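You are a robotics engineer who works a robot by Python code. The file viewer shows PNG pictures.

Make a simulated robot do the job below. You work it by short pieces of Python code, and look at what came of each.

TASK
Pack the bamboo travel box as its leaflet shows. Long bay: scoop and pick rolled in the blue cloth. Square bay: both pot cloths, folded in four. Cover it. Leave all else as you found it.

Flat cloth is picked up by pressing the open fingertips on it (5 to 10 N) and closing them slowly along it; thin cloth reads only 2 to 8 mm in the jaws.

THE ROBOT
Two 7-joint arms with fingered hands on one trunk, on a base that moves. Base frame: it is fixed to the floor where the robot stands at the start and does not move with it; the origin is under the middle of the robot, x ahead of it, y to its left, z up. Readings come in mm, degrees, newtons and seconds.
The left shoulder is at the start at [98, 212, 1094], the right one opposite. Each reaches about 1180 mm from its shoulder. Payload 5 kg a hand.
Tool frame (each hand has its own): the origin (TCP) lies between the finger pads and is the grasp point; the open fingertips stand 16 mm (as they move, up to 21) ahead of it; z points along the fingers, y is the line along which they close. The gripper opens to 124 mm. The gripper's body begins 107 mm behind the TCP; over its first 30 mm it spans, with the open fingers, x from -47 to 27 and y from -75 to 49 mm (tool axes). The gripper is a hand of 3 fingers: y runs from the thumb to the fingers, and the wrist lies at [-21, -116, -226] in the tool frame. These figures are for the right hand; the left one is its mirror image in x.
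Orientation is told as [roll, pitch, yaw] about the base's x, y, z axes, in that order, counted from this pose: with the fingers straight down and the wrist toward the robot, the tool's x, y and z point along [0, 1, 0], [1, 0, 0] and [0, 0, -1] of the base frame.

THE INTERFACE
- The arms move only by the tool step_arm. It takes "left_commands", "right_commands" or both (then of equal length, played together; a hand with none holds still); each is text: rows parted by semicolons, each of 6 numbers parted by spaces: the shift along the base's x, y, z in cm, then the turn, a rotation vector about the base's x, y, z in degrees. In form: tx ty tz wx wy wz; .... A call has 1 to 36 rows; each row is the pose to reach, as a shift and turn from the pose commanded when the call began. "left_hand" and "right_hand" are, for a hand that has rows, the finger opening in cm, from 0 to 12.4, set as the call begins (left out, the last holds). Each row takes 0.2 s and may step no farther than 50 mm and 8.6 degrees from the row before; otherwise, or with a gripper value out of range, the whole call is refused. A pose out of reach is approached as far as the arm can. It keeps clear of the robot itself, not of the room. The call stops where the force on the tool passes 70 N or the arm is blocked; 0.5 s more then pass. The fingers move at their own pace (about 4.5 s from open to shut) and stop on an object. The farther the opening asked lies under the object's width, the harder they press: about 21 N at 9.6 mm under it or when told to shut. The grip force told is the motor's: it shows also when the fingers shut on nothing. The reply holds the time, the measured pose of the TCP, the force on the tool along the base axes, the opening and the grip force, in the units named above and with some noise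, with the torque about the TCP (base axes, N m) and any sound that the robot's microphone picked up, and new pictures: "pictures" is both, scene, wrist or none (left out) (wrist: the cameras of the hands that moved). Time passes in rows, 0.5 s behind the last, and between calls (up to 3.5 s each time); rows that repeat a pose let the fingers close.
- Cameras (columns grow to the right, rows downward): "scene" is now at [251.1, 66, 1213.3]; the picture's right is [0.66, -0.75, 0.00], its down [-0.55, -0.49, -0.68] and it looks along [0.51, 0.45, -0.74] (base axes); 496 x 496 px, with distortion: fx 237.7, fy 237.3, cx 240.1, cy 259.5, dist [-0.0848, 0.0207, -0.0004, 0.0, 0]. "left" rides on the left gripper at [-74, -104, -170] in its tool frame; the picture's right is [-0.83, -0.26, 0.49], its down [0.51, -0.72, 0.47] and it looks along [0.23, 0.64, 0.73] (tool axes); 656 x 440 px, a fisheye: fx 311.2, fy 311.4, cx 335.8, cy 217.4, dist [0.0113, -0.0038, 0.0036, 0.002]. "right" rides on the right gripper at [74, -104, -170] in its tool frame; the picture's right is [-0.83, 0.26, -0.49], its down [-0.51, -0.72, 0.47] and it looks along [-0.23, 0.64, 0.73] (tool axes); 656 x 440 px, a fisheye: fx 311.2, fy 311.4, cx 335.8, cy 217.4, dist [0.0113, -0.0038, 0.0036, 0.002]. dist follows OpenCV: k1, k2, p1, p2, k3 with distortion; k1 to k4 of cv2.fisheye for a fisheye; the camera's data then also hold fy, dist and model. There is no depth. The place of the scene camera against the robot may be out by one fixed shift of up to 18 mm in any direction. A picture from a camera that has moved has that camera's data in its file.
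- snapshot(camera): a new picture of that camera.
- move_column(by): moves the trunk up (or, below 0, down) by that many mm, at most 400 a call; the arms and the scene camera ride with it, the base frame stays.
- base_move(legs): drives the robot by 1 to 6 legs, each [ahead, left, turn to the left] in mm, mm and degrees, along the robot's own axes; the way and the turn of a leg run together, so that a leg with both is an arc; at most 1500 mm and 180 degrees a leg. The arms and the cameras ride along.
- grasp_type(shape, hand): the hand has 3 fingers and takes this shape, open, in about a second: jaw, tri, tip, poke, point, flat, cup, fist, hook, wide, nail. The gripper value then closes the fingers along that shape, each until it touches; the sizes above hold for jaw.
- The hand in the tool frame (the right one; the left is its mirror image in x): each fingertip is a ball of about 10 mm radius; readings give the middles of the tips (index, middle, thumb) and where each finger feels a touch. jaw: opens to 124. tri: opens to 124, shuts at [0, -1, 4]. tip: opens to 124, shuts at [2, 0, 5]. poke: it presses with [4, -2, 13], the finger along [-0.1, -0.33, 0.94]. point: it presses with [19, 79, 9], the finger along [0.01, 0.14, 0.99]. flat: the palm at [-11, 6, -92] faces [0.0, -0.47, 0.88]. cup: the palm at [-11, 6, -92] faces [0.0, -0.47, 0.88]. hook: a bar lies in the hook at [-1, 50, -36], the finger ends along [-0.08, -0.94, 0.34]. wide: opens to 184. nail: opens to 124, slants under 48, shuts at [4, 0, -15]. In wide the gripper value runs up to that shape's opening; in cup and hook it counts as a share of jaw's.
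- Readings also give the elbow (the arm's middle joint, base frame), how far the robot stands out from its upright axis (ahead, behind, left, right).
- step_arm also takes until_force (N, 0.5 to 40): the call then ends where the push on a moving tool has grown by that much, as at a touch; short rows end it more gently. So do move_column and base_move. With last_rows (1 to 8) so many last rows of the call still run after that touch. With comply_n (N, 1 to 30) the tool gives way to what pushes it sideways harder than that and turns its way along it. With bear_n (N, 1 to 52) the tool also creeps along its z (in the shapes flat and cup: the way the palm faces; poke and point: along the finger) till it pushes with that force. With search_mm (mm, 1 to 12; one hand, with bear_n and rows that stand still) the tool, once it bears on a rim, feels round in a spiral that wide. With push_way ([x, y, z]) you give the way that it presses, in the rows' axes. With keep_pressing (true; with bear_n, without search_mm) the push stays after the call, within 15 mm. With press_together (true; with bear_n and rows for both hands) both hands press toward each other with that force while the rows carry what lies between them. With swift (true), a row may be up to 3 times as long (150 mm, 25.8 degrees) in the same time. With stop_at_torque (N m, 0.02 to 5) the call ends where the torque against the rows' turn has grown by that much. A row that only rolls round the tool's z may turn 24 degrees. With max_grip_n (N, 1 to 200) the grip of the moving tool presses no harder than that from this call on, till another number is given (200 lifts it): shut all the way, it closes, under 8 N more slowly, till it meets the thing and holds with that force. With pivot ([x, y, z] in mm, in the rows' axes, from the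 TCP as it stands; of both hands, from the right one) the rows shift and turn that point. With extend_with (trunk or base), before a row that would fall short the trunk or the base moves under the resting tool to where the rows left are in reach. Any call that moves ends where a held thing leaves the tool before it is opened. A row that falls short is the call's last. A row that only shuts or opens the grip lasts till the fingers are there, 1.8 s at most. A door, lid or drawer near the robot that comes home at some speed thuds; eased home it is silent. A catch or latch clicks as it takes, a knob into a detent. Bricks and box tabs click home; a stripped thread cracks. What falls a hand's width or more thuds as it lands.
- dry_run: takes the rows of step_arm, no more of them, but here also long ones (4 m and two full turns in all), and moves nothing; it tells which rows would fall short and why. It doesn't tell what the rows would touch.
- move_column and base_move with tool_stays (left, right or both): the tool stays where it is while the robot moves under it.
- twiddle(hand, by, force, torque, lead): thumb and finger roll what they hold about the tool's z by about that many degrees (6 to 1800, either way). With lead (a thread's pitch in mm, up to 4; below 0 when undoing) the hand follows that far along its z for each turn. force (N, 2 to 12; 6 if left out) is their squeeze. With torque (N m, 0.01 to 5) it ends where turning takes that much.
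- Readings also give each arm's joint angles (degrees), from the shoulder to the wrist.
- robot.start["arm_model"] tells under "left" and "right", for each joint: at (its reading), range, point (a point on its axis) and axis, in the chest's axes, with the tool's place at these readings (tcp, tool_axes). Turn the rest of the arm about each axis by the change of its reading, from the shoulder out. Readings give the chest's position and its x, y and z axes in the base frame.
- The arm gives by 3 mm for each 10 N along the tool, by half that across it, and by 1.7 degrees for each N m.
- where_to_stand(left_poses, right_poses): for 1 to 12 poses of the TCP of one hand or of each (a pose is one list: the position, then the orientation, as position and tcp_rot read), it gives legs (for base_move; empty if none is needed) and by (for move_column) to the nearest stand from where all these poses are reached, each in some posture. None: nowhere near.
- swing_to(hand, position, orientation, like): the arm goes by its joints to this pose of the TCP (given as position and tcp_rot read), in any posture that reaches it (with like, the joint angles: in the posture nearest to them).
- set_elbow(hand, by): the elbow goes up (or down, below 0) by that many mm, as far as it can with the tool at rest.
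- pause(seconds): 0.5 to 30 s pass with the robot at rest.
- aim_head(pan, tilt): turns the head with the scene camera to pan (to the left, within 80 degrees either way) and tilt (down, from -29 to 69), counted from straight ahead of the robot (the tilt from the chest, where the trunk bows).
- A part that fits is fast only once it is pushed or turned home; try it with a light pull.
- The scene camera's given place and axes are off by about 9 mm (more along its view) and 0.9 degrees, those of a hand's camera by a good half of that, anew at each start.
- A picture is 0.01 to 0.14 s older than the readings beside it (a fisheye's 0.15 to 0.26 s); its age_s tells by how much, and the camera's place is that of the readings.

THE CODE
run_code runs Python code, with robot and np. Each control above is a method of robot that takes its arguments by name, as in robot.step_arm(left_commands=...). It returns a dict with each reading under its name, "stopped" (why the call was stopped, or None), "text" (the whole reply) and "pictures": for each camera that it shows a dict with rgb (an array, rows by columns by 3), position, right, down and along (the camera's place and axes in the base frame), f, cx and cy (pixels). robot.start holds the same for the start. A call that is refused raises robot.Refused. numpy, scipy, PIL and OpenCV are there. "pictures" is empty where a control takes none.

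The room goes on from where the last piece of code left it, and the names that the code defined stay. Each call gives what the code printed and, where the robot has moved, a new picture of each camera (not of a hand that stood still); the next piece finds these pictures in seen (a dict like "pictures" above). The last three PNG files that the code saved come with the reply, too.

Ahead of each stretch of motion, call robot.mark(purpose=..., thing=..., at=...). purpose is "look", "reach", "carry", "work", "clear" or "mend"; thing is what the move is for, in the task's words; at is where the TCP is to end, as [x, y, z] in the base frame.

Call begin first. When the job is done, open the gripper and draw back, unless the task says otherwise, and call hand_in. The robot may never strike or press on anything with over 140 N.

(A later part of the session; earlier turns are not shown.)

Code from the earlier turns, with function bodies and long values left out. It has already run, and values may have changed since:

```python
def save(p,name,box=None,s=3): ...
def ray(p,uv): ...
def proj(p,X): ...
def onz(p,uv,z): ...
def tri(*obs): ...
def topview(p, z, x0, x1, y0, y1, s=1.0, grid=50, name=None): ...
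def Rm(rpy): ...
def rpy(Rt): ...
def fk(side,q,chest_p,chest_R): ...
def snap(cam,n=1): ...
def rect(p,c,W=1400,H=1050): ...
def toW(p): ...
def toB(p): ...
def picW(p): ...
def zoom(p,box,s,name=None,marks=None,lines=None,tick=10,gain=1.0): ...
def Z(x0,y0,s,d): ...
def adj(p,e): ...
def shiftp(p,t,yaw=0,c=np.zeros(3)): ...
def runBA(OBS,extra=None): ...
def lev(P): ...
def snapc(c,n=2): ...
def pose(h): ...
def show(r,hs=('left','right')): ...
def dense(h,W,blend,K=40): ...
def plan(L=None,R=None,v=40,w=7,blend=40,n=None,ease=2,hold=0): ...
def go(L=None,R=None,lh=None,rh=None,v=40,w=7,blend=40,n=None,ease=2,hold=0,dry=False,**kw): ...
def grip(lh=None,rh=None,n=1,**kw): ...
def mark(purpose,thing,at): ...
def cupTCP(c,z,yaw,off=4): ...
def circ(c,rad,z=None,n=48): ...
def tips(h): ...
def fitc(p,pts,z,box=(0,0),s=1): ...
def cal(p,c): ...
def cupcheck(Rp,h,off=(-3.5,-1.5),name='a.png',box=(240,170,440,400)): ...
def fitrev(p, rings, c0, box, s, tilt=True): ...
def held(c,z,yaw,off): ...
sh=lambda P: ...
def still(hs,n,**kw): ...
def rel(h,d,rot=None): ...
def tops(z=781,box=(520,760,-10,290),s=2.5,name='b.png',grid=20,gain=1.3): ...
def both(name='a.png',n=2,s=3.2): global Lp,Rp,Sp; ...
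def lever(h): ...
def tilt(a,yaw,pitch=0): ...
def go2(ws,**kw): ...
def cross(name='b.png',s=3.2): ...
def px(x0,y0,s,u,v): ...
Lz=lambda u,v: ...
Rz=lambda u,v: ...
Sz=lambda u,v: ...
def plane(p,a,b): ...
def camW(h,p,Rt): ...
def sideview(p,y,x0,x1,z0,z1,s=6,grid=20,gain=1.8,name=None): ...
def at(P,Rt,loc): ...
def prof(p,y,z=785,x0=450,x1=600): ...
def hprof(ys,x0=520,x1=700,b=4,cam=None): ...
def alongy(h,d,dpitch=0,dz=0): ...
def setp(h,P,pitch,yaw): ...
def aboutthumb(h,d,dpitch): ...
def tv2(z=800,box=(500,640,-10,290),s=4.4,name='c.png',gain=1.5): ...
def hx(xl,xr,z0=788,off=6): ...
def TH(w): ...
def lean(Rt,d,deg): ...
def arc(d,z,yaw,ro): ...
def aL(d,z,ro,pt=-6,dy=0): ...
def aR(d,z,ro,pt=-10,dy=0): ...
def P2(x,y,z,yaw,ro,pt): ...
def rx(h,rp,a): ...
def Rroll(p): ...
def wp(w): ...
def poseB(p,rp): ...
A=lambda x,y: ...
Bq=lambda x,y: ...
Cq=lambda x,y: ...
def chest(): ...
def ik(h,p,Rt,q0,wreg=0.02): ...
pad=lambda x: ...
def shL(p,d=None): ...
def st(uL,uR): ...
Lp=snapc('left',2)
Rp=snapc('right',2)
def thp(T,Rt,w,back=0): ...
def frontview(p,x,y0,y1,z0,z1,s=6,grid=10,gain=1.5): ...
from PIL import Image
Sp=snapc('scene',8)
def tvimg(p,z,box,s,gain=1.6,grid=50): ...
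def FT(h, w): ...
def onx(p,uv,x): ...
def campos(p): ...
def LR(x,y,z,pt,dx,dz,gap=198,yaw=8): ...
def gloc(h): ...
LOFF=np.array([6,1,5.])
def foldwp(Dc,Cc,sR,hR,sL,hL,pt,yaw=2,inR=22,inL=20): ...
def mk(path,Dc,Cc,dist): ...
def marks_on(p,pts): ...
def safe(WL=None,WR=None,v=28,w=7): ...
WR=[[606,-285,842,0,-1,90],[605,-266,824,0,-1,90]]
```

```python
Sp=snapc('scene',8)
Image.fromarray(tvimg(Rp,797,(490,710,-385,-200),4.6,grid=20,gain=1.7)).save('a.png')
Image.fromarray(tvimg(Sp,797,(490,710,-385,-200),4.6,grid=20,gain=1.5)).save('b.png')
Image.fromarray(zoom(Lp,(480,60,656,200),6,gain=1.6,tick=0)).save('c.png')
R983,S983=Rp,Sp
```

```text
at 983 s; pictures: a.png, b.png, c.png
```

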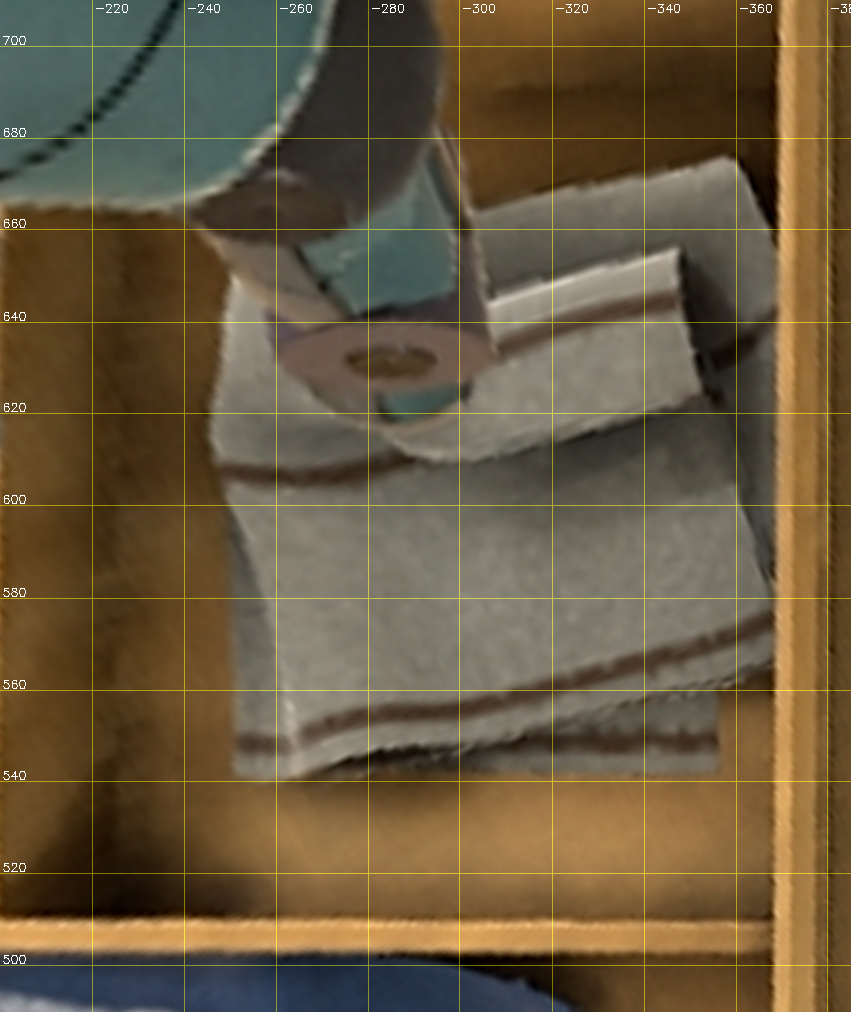

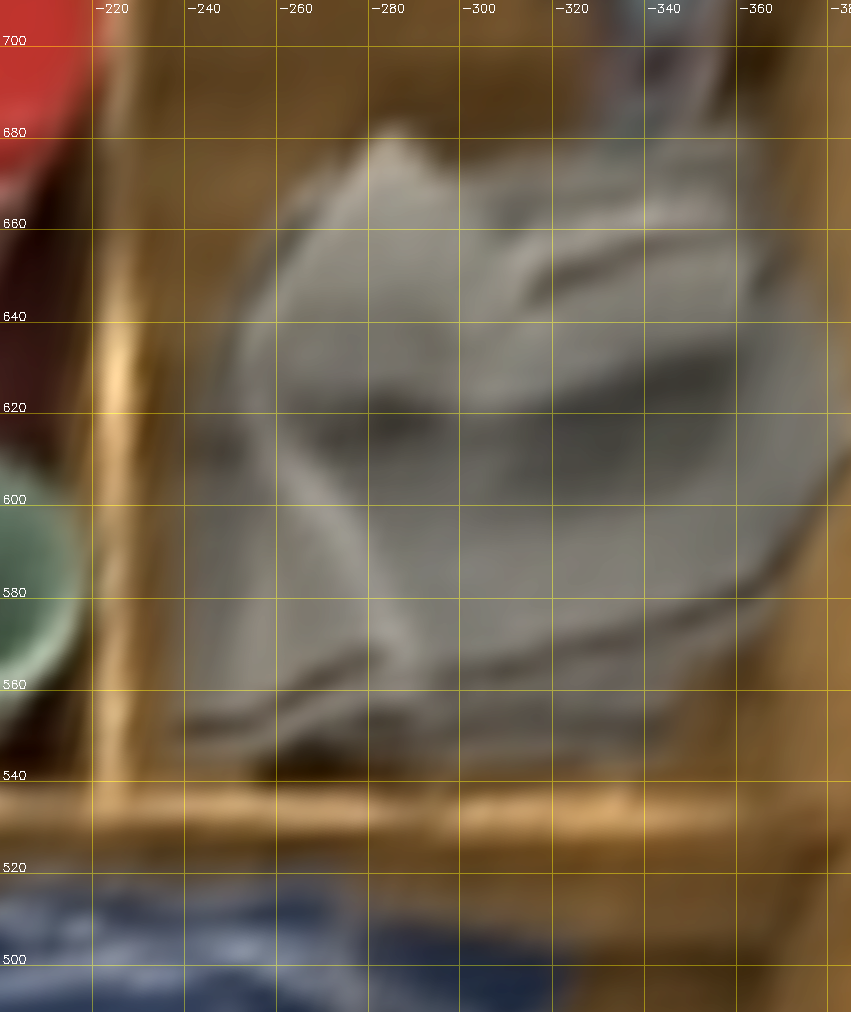

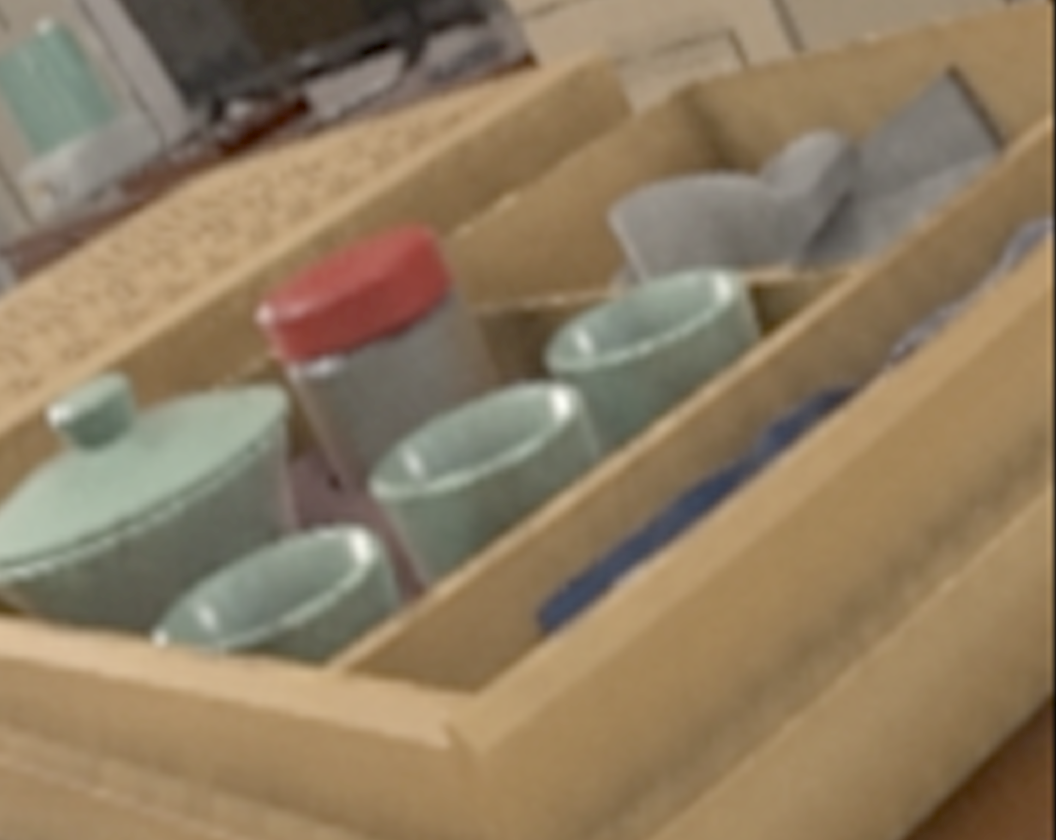

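```python
mark('mend','grey pot cloth',[650,-308,826])
WR=[[586,-314,860,0,-1,100],[586,-318,818,0,-1,102]]
if safe(None,WR,18):
    r=go(R=WR,v=14,rh=12,blend=20)
    Image.fromarray(zoom(snapc('right',2),(180,200,440,440),3.8,gain=1.8,tick=10)).save('b.png')
    r=go(R=[[605,-316,818,0,-1,102],[628,-313,824,0,-1,102],[650,-310,824,0,-1,102]],v=8,blend=15,until_force=3)
both('a.png',3)
Image.fromarray(zoom(Sp,(310,260,410,350),10,gain=1.5,tick=0)).save('c.png')
Image.fromarray(zoom(Rp,(140,180,440,440),3.5,gain=1.8,tick=10)).save('a.png')
```

```text
R p [ 586.2 -317.9  817.7] rpy [  0.   -1.2 101.8] F [ 0.6  0.2 -0.4] T [-1. 11.  9.] w 11.7 g 0.0 elb [ 214. -445. 1188.]
t 985.4 stopped: None ["right joints allow a turn about the tool's z of: [70.0, -80.0]"]
R p [ 650.1 -309.8  824.9] rpy [  0.1  -0.8 102.3] F [ 0.5  0.5 -0.1] T [-8.  8.  8.] w 11.7 g 0.2 elb [ 282. -359. 1192.]
t 988.7 stopped: None ["right joints allow a turn about the tool's z of: [70.0, -10.0]"]
at 989 s; pictures: scene, right, b.png, c.png, a.png
```

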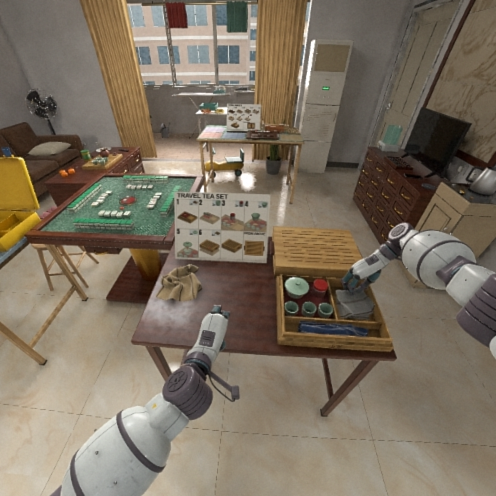

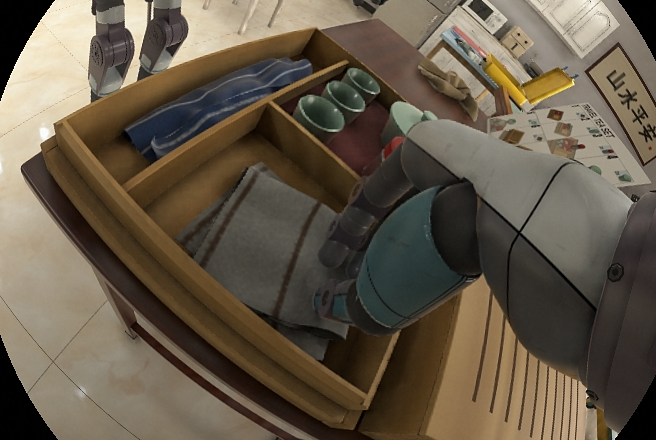

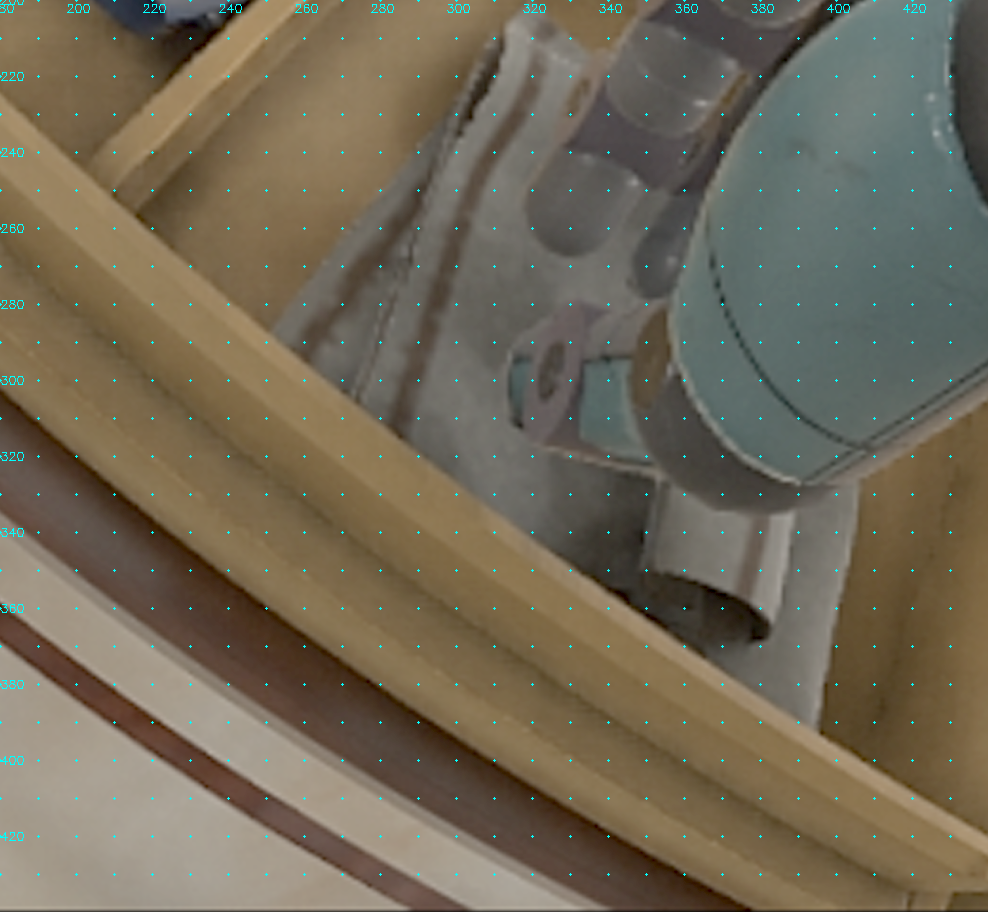

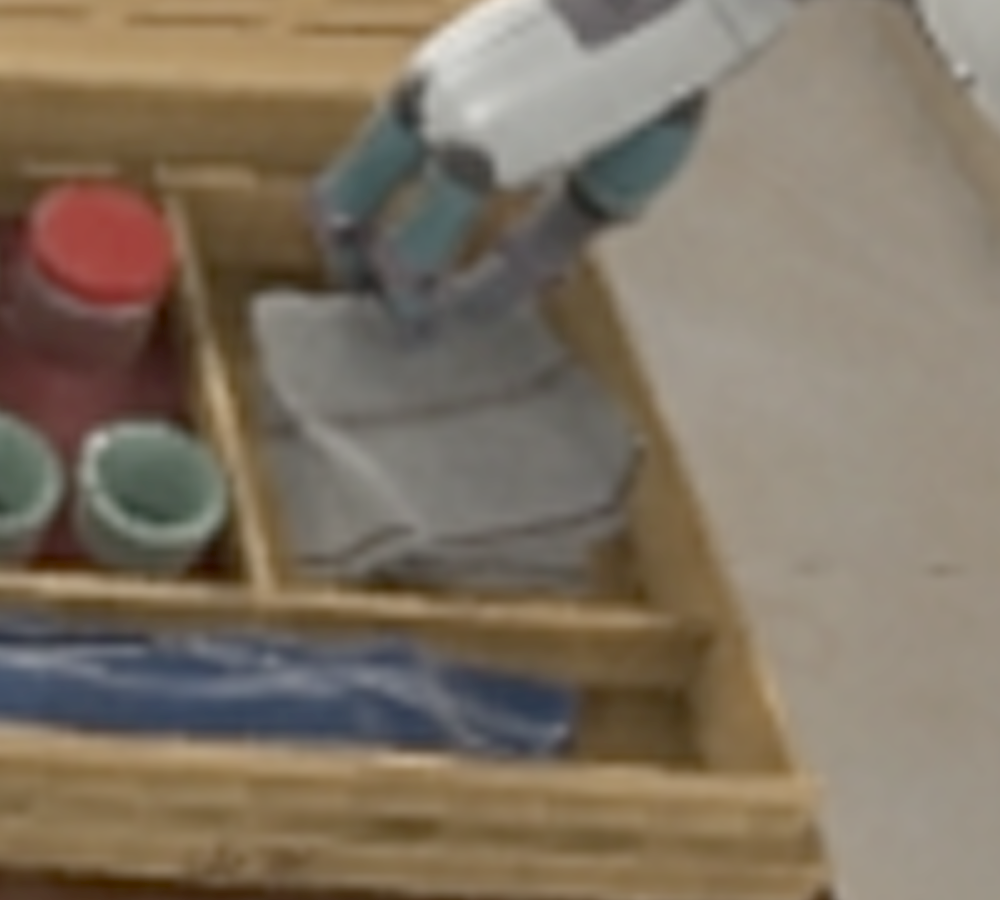

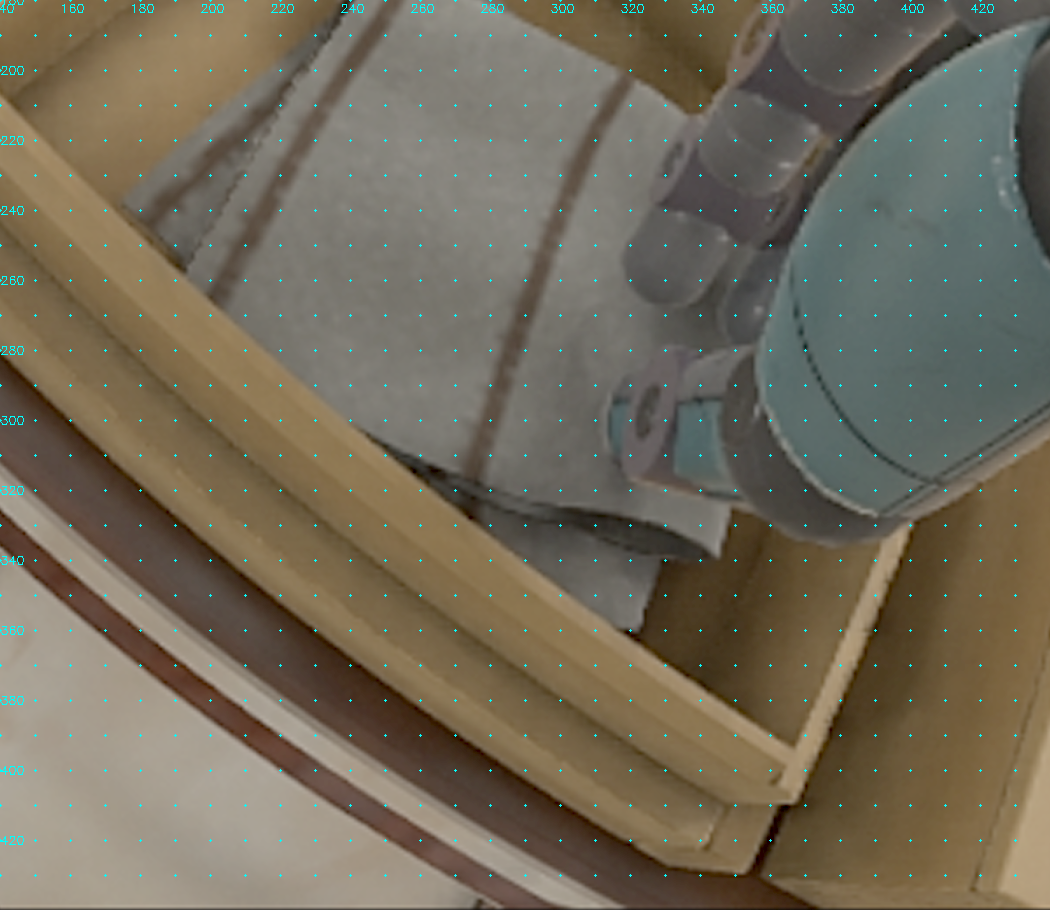

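```python
mark('clear','grey pot cloth',[620,-215,925])
WR=[[648,-305,870,0,-1,100],[625,-215,925,0,-1,85]]
if safe(None,WR,22):
    r=go(R=WR,v=22,rh=45)
both('a.png',3); Sp=snapc('scene',8)
Image.fromarray(tvimg(Rp,797,(490,710,-385,-200),4.6,grid=20,gain=1.7)).save('a.png')
Image.fromarray(tvimg(Sp,797,(490,710,-400,-200),4.6,grid=20,gain=1.5)).save('b.png')
Image.fromarray(zoom(Lp,(560,55,656,125),11,gain=1.6,tick=0)).save('c.png')
R990,S990,L990=Rp,Sp,Lp
```

```text
R p [ 625.3 -214.9  924.3] rpy [ 0.2 -0.9 85.1] F [ 0.5 -0.1 -0.3] T [4. 7. 7.] w 43.2 g 0.1 elb [ 219. -460. 1228.]
t 990.8 stopped: None ["right joints allow a turn about the tool's z of: [220.0, -110.0]"]
at 991 s; pictures: scene, right, a.png, b.png, c.png
```

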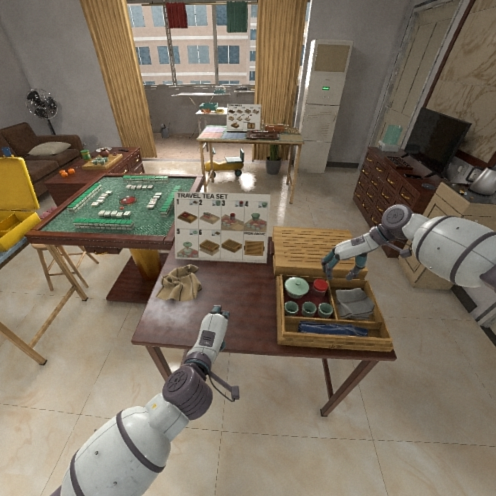

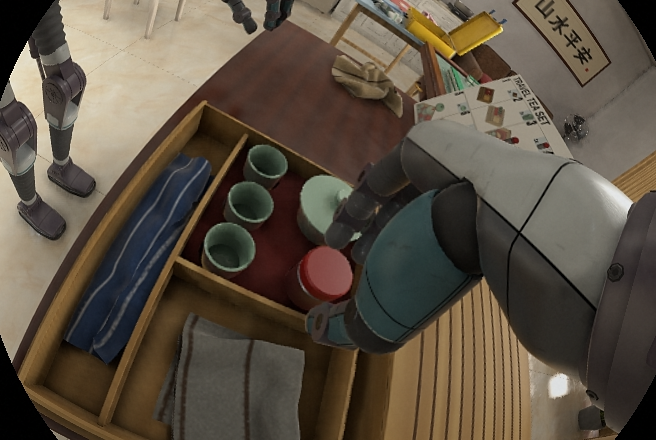

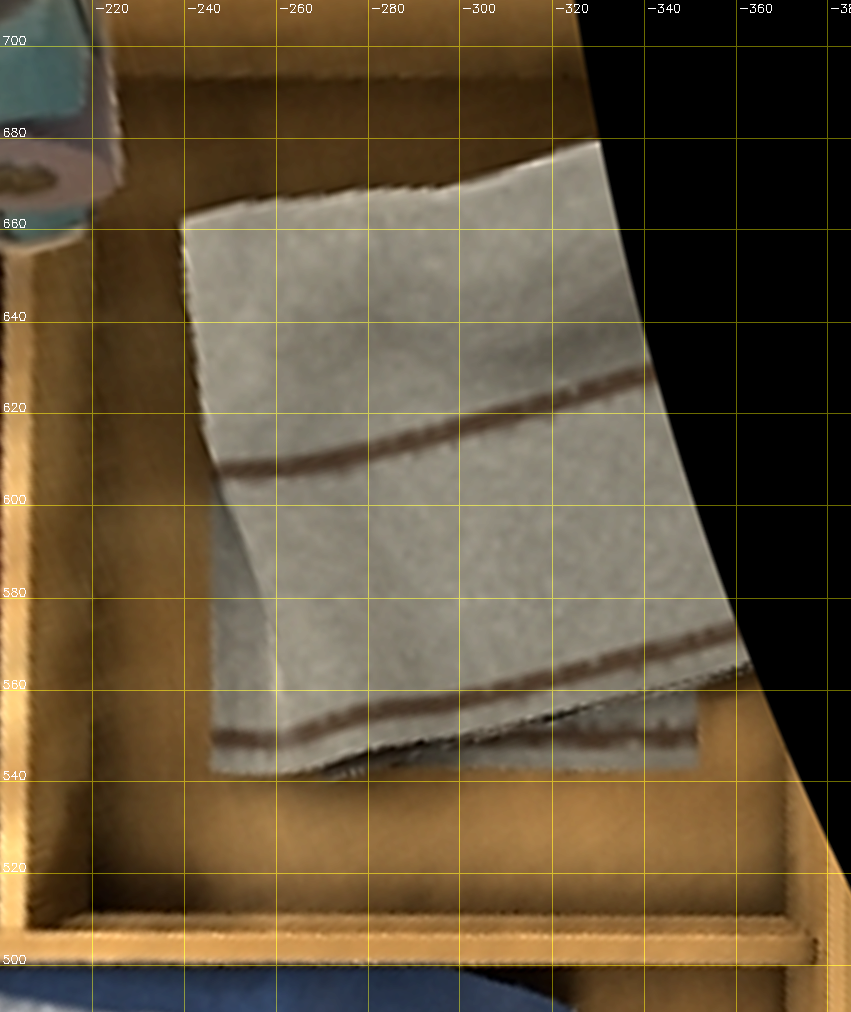

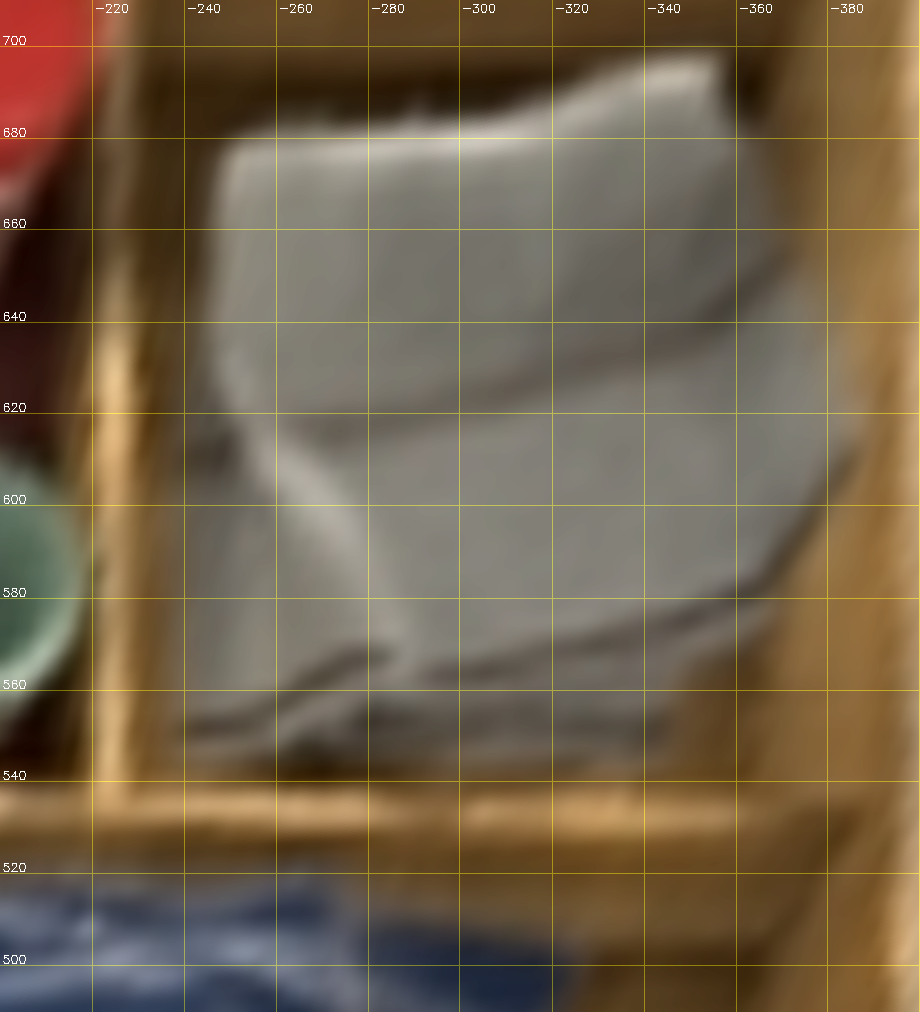

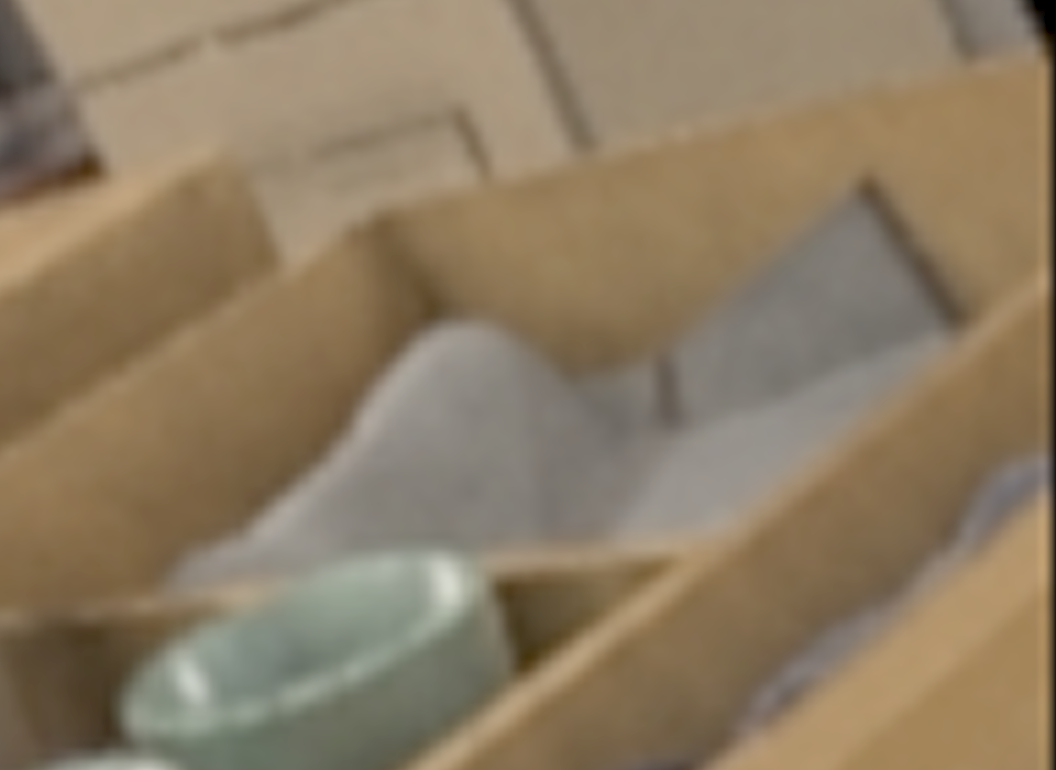

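```python
def ony(p,uv,y):
    o=campos(p); d=ray(p,uv); return o+d*(y-o[1])/d[1]
def Lz(u,v): return (560+u/11,55+v/11)
def Sz(x,y,z=797): return proj(Sp,np.array([x,y,z],float))
for nm,uv in [('apex',Lz(868,178)),('hem low',Lz(962,325)),('stripe top',Lz(663,358)),('rim',Lz(868,97)),('far corner rim',Lz(380,215)),('floor corner',Lz(440,315))]:
    print(nm,ony(Lp,uv,-367)-LOFF)
print('scene apex',ony(Sp,Sz(617,-386),-368),ony(Sp,Sz(617,-386),-362),'stripe',ony(Sp,Sz(655,-371),-368))
print(tri((Lp,Lz(868,178)),(Sp,Sz(617,-386))))
Image.fromarray(zoom(Sp,(325,275,395,335),15,gain=1.6,tick=0)).save('c.png')
```

```text
apex [ 594.8 -368.   820.3]
hem low [ 587.8 -368.   796. ]
stripe top [ 652.7 -368.   798.5]
rim [ 588.4 -368.   832. ]
far corner rim [ 704.1 -368.   832.4]
floor corner [ 700.6 -368.   812.9]
scene apex [ 595.  -368.   824.2] [ 587.6 -362.   833.3] stripe [ 651.  -368.   801.7]
(array([ 597.1, -366.5,  825. ]), array([2.7, 2.7]))
at 991 s; pictures: c.png
```

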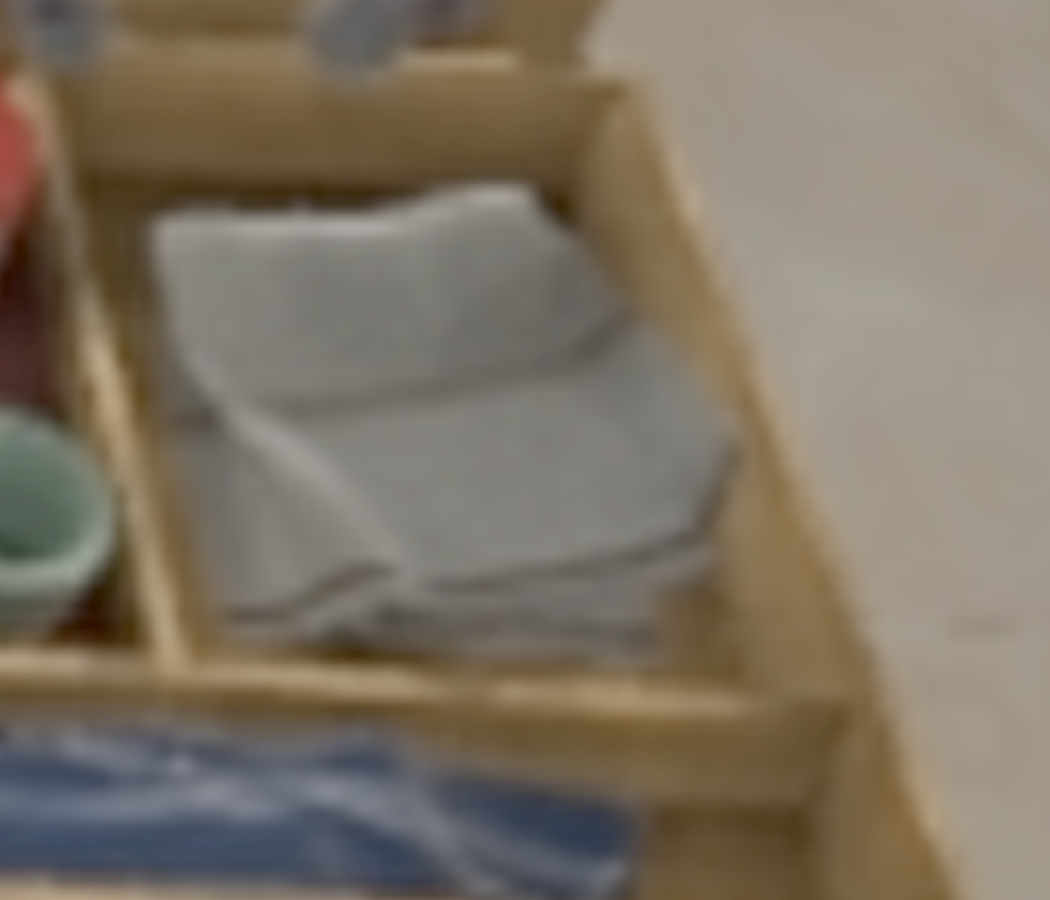

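```python
Rc=Rm([0,25,90])
pc=at(np.array([605,-372,817.]),Rc,np.array([0,-0.5,4.]))[0]
print(pc,[pc+Rc@np.array(v) for v in ([9,23.5,4.5],[-16,24,5],[0,-24.5,3.5])])
WR=[[612,-330,905,0,15,90],(pc+[0,0,45],Rc),(pc+[0,0,18],Rc)]
mark('mend','grey pot cloth',pc)
if safe(None,WR+[(pc,Rc)],22):
    r=go(R=WR,v=22,rh=28,blend=25)
    print(tips('right'))
both('a.png',3); Sp=snapc('scene',6)
Image.fromarray(zoom(Rp,(200,180,440,400),4.2,gain=1.8,tick=10)).save('a.png')
Image.fromarray(zoom(Sp,(325,265,405,335),13,gain=1.6,tick=0)).save('c.png')
Image.fromarray(zoom(Lp,(560,25,656,125),10,gain=1.6,tick=0)).save('b.png')
```

```text
[ 605.  -369.9  820.4] [array([ 596. , -350.5,  806.4]), array([ 621. , -350.2,  805.7]), array([ 605. , -393.5,  827.6])]
R p [ 604.8 -370.4  838.6] rpy [-0.2 25.1 89.8] F [ 0.3 -0.4 -0.1] T [7. 6. 7.] w 29.4 g 0.0 elb [ 215. -467. 1234.]
t 993.3 stopped: None ["right joints allow a turn about the tool's z of: [230.0, -110.0]"]
[[ 595.7 -350.9  823.7]
 [ 621.4 -350.6  824. ]
 [ 605.2 -394.7  846.9]]
at 993 s; pictures: scene, right, a.png, c.png, b.png
```

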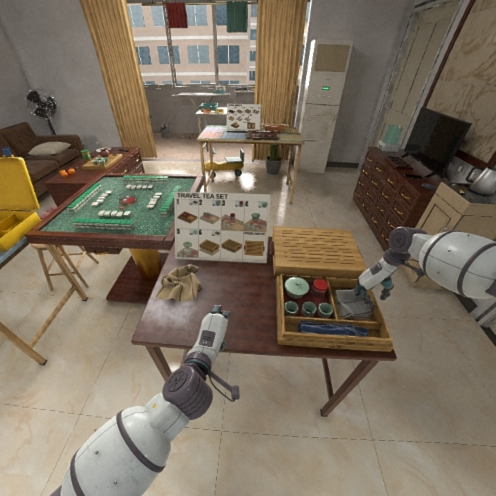

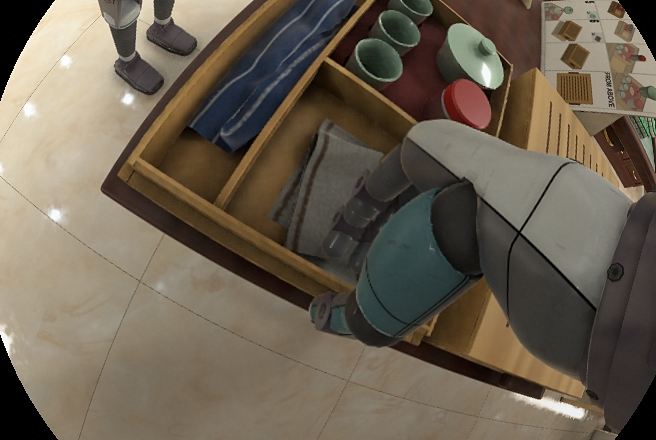

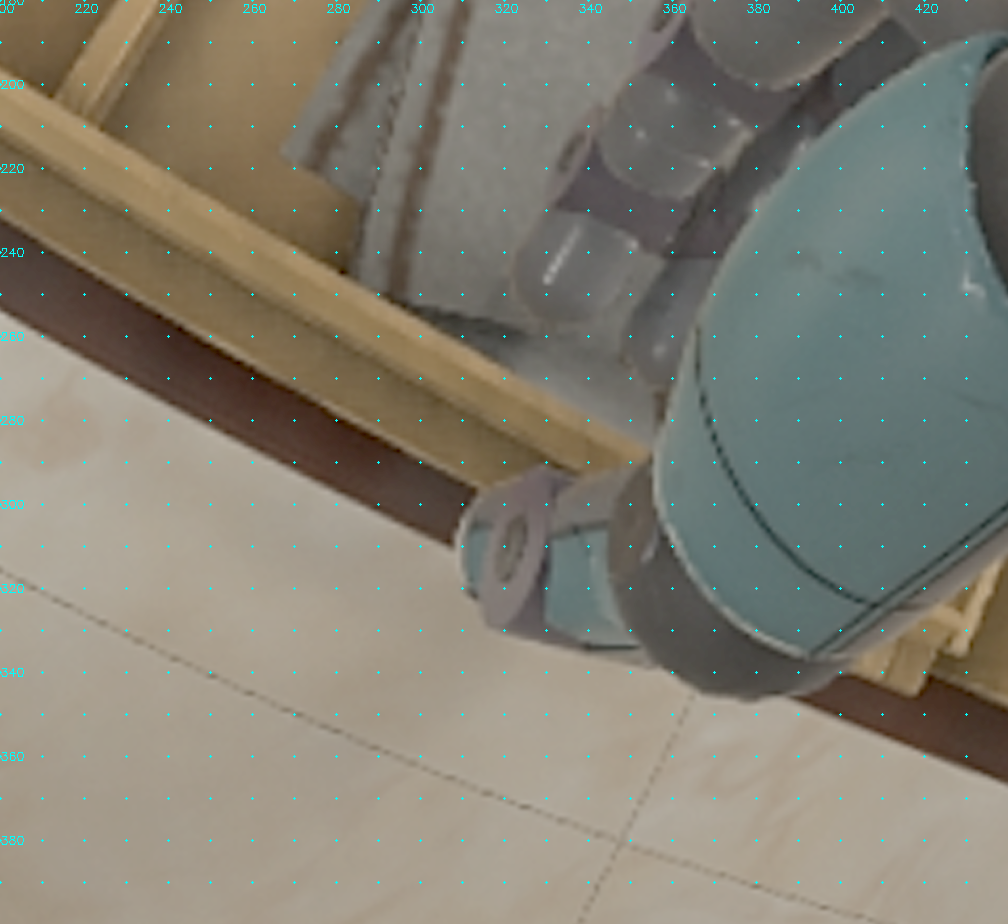

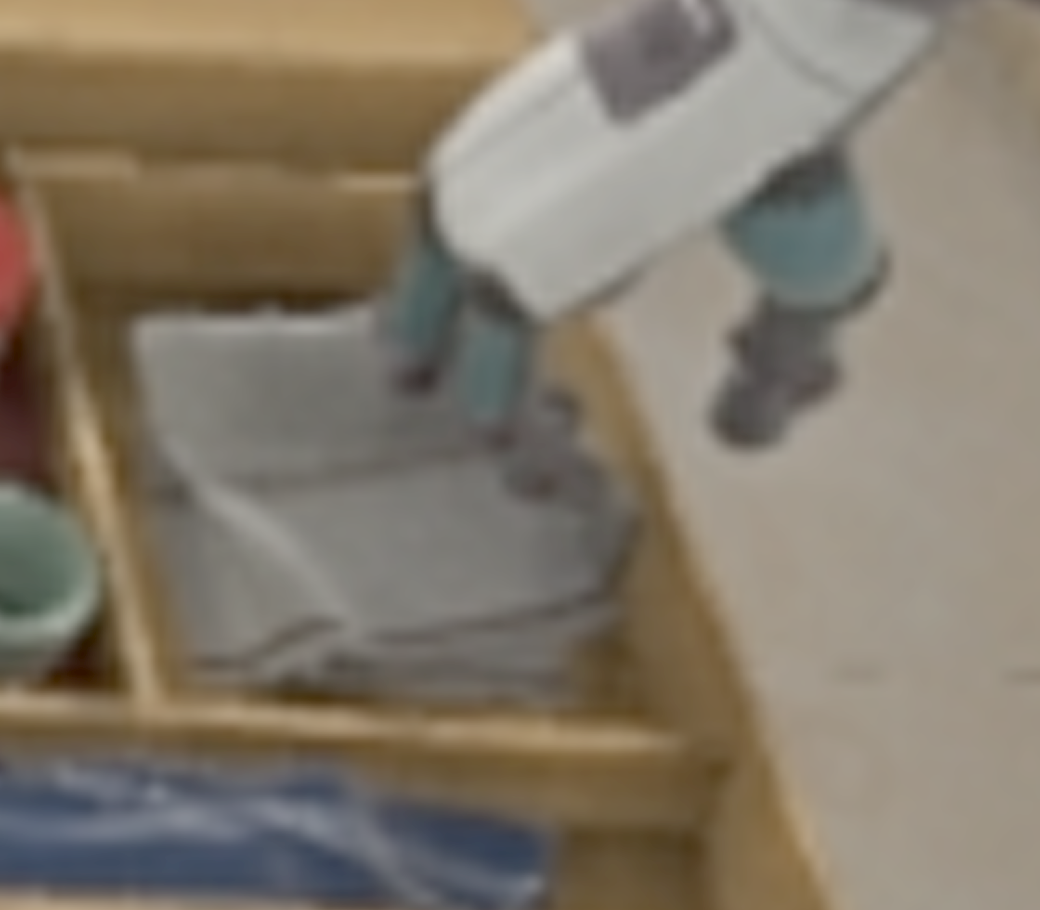

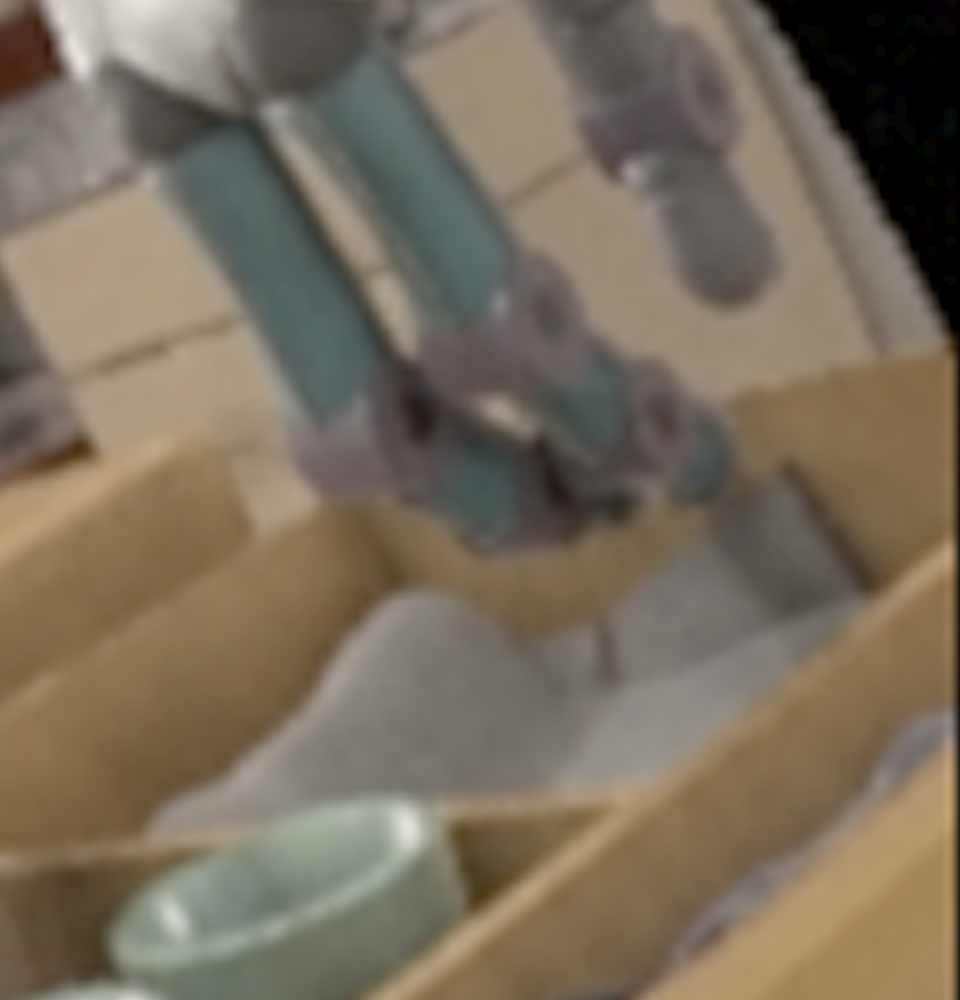

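```python
Lz=lambda u,v:(560+u/10,25+v/10)
i_=ony(Lp,Lz(697,462),-351); a_=ony(Lp,Lz(787,458),-368); h_=ony(Lp,Lz(872,590),-365)
print(i_,a_,h_,'apex rel',a_-i_+tips('right')[0],'hem',h_-i_+tips('right')[0])
print('rim inner',onz(Rp,(300,254.5),832),onz(Rp,(350,285),832),'rim outer',onz(Rp,(296,263),832),'top layer edge',onz(Rp,(323,260),799),onz(Rp,(292,250),799))
```

```text
[ 608.2 -351.   832.5] [ 602. -368.  826.] [ 592.7 -365.   802.7] apex rel [ 589.5 -367.9  817.1] hem [ 580.2 -364.9  793.9]
rim inner [ 574.2 -371.2  832. ] [ 616.9 -373.1  832. ] rim outer [ 574.5 -377.7  832. ] top layer edge [ 599.8 -362.   799. ] [ 573.6 -367.2  799. ]
at 993 s; pictures: none, as the robot has not moved
```

```python
r=go(R=[(np.array([604,-372.5,819.]),Rc)],n=3,ease=1)
print(tips('right'))
r=go(R=[(np.array([604,-372.5,815.5]),Rc)],n=4,ease=0,hold=3,rh=0,max_grip_n=3)
print(tips('right'))
Image.fromarray(zoom(snapc('left',3),(560,25,656,125),10,gain=1.6,tick=0)).save('b.png')
```

```text
R p [ 603.6 -371.8  818.5] rpy [-0.2 25.1 89.8] F [-0.2 -0.4  0.2] T [ 7. -4.  4.] w 29.4 g 0.1 elb [ 216. -462. 1224.]
t 994.4 stopped: None ["right joints allow a turn about the tool's z of: [230.0, -100.0]"]
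[[ 594.5 -352.2  803.6]
 [ 620.2 -352.   803.9]
 [ 604.  -396.1  826.8]]
R p [ 604.5 -370.4  816.1] rpy [ 0.3 24.4 90.1] F [0.1 3.7 0.3] T [14.  0.  4.] w 6.1 g 3.2 elb [ 218. -458. 1221.]
t 996.2 stopped: None ['right_touch: [-, -, [0.9, -10.1, -5.1]]', "right joints allow a turn about the tool's z of: [230.0, -100.0]"]
[[ 594.8 -361.4  805.9]
 [ 620.6 -360.3  805.5]
 [ 603.6 -386.7  819.5]]
at 996 s; pictures: scene, right, b.png
```

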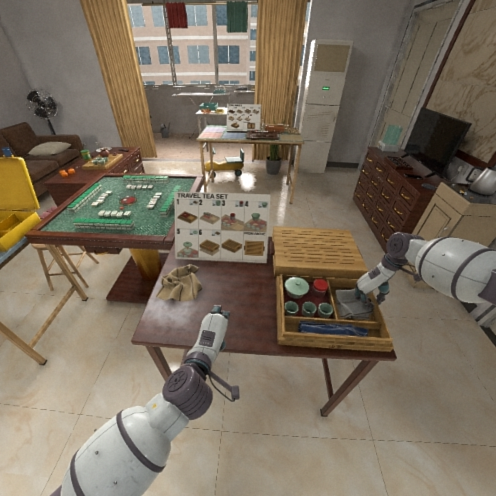

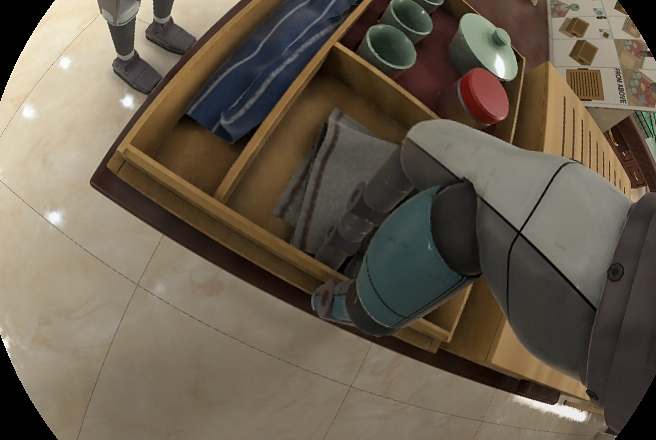

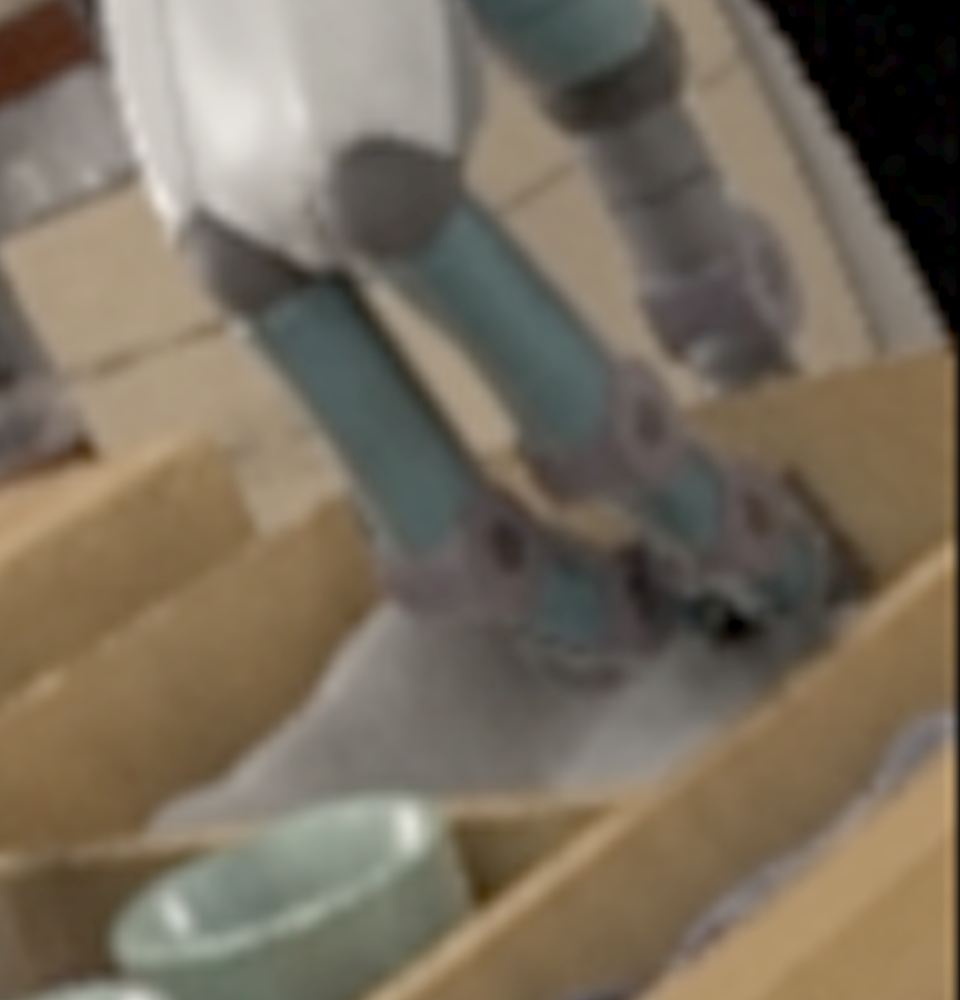

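```python
r=go(R=[(np.array([604,-371.5,839.]),Rc)],n=8,ease=1,rh=0)
print(tips('right'))
both('a.png',3)
Image.fromarray(zoom(Lp,(560,15,656,115),10,gain=1.6,tick=0)).save('b.png')
Image.fromarray(zoom(Rp,(240,200,420,350),6,gain=1.8,tick=10)).save('a.png')
```

```text
R p [ 603.3 -372.1  838.2] rpy [ 0.  25.1 90. ] F [ 0.4  2.  -0.3] T [9. 0. 3.] w 5.2 g 3.0 elb [ 215. -468. 1235.]
t 997.9 stopped: None ["right joints allow a turn about the tool's z of: [230.0, -110.0]"]
[[ 593.9 -364.4  829. ]
 [ 619.9 -362.4  829.5]
 [ 603.4 -384.4  840.6]]
at 998 s; pictures: scene, right, b.png, a.png
```

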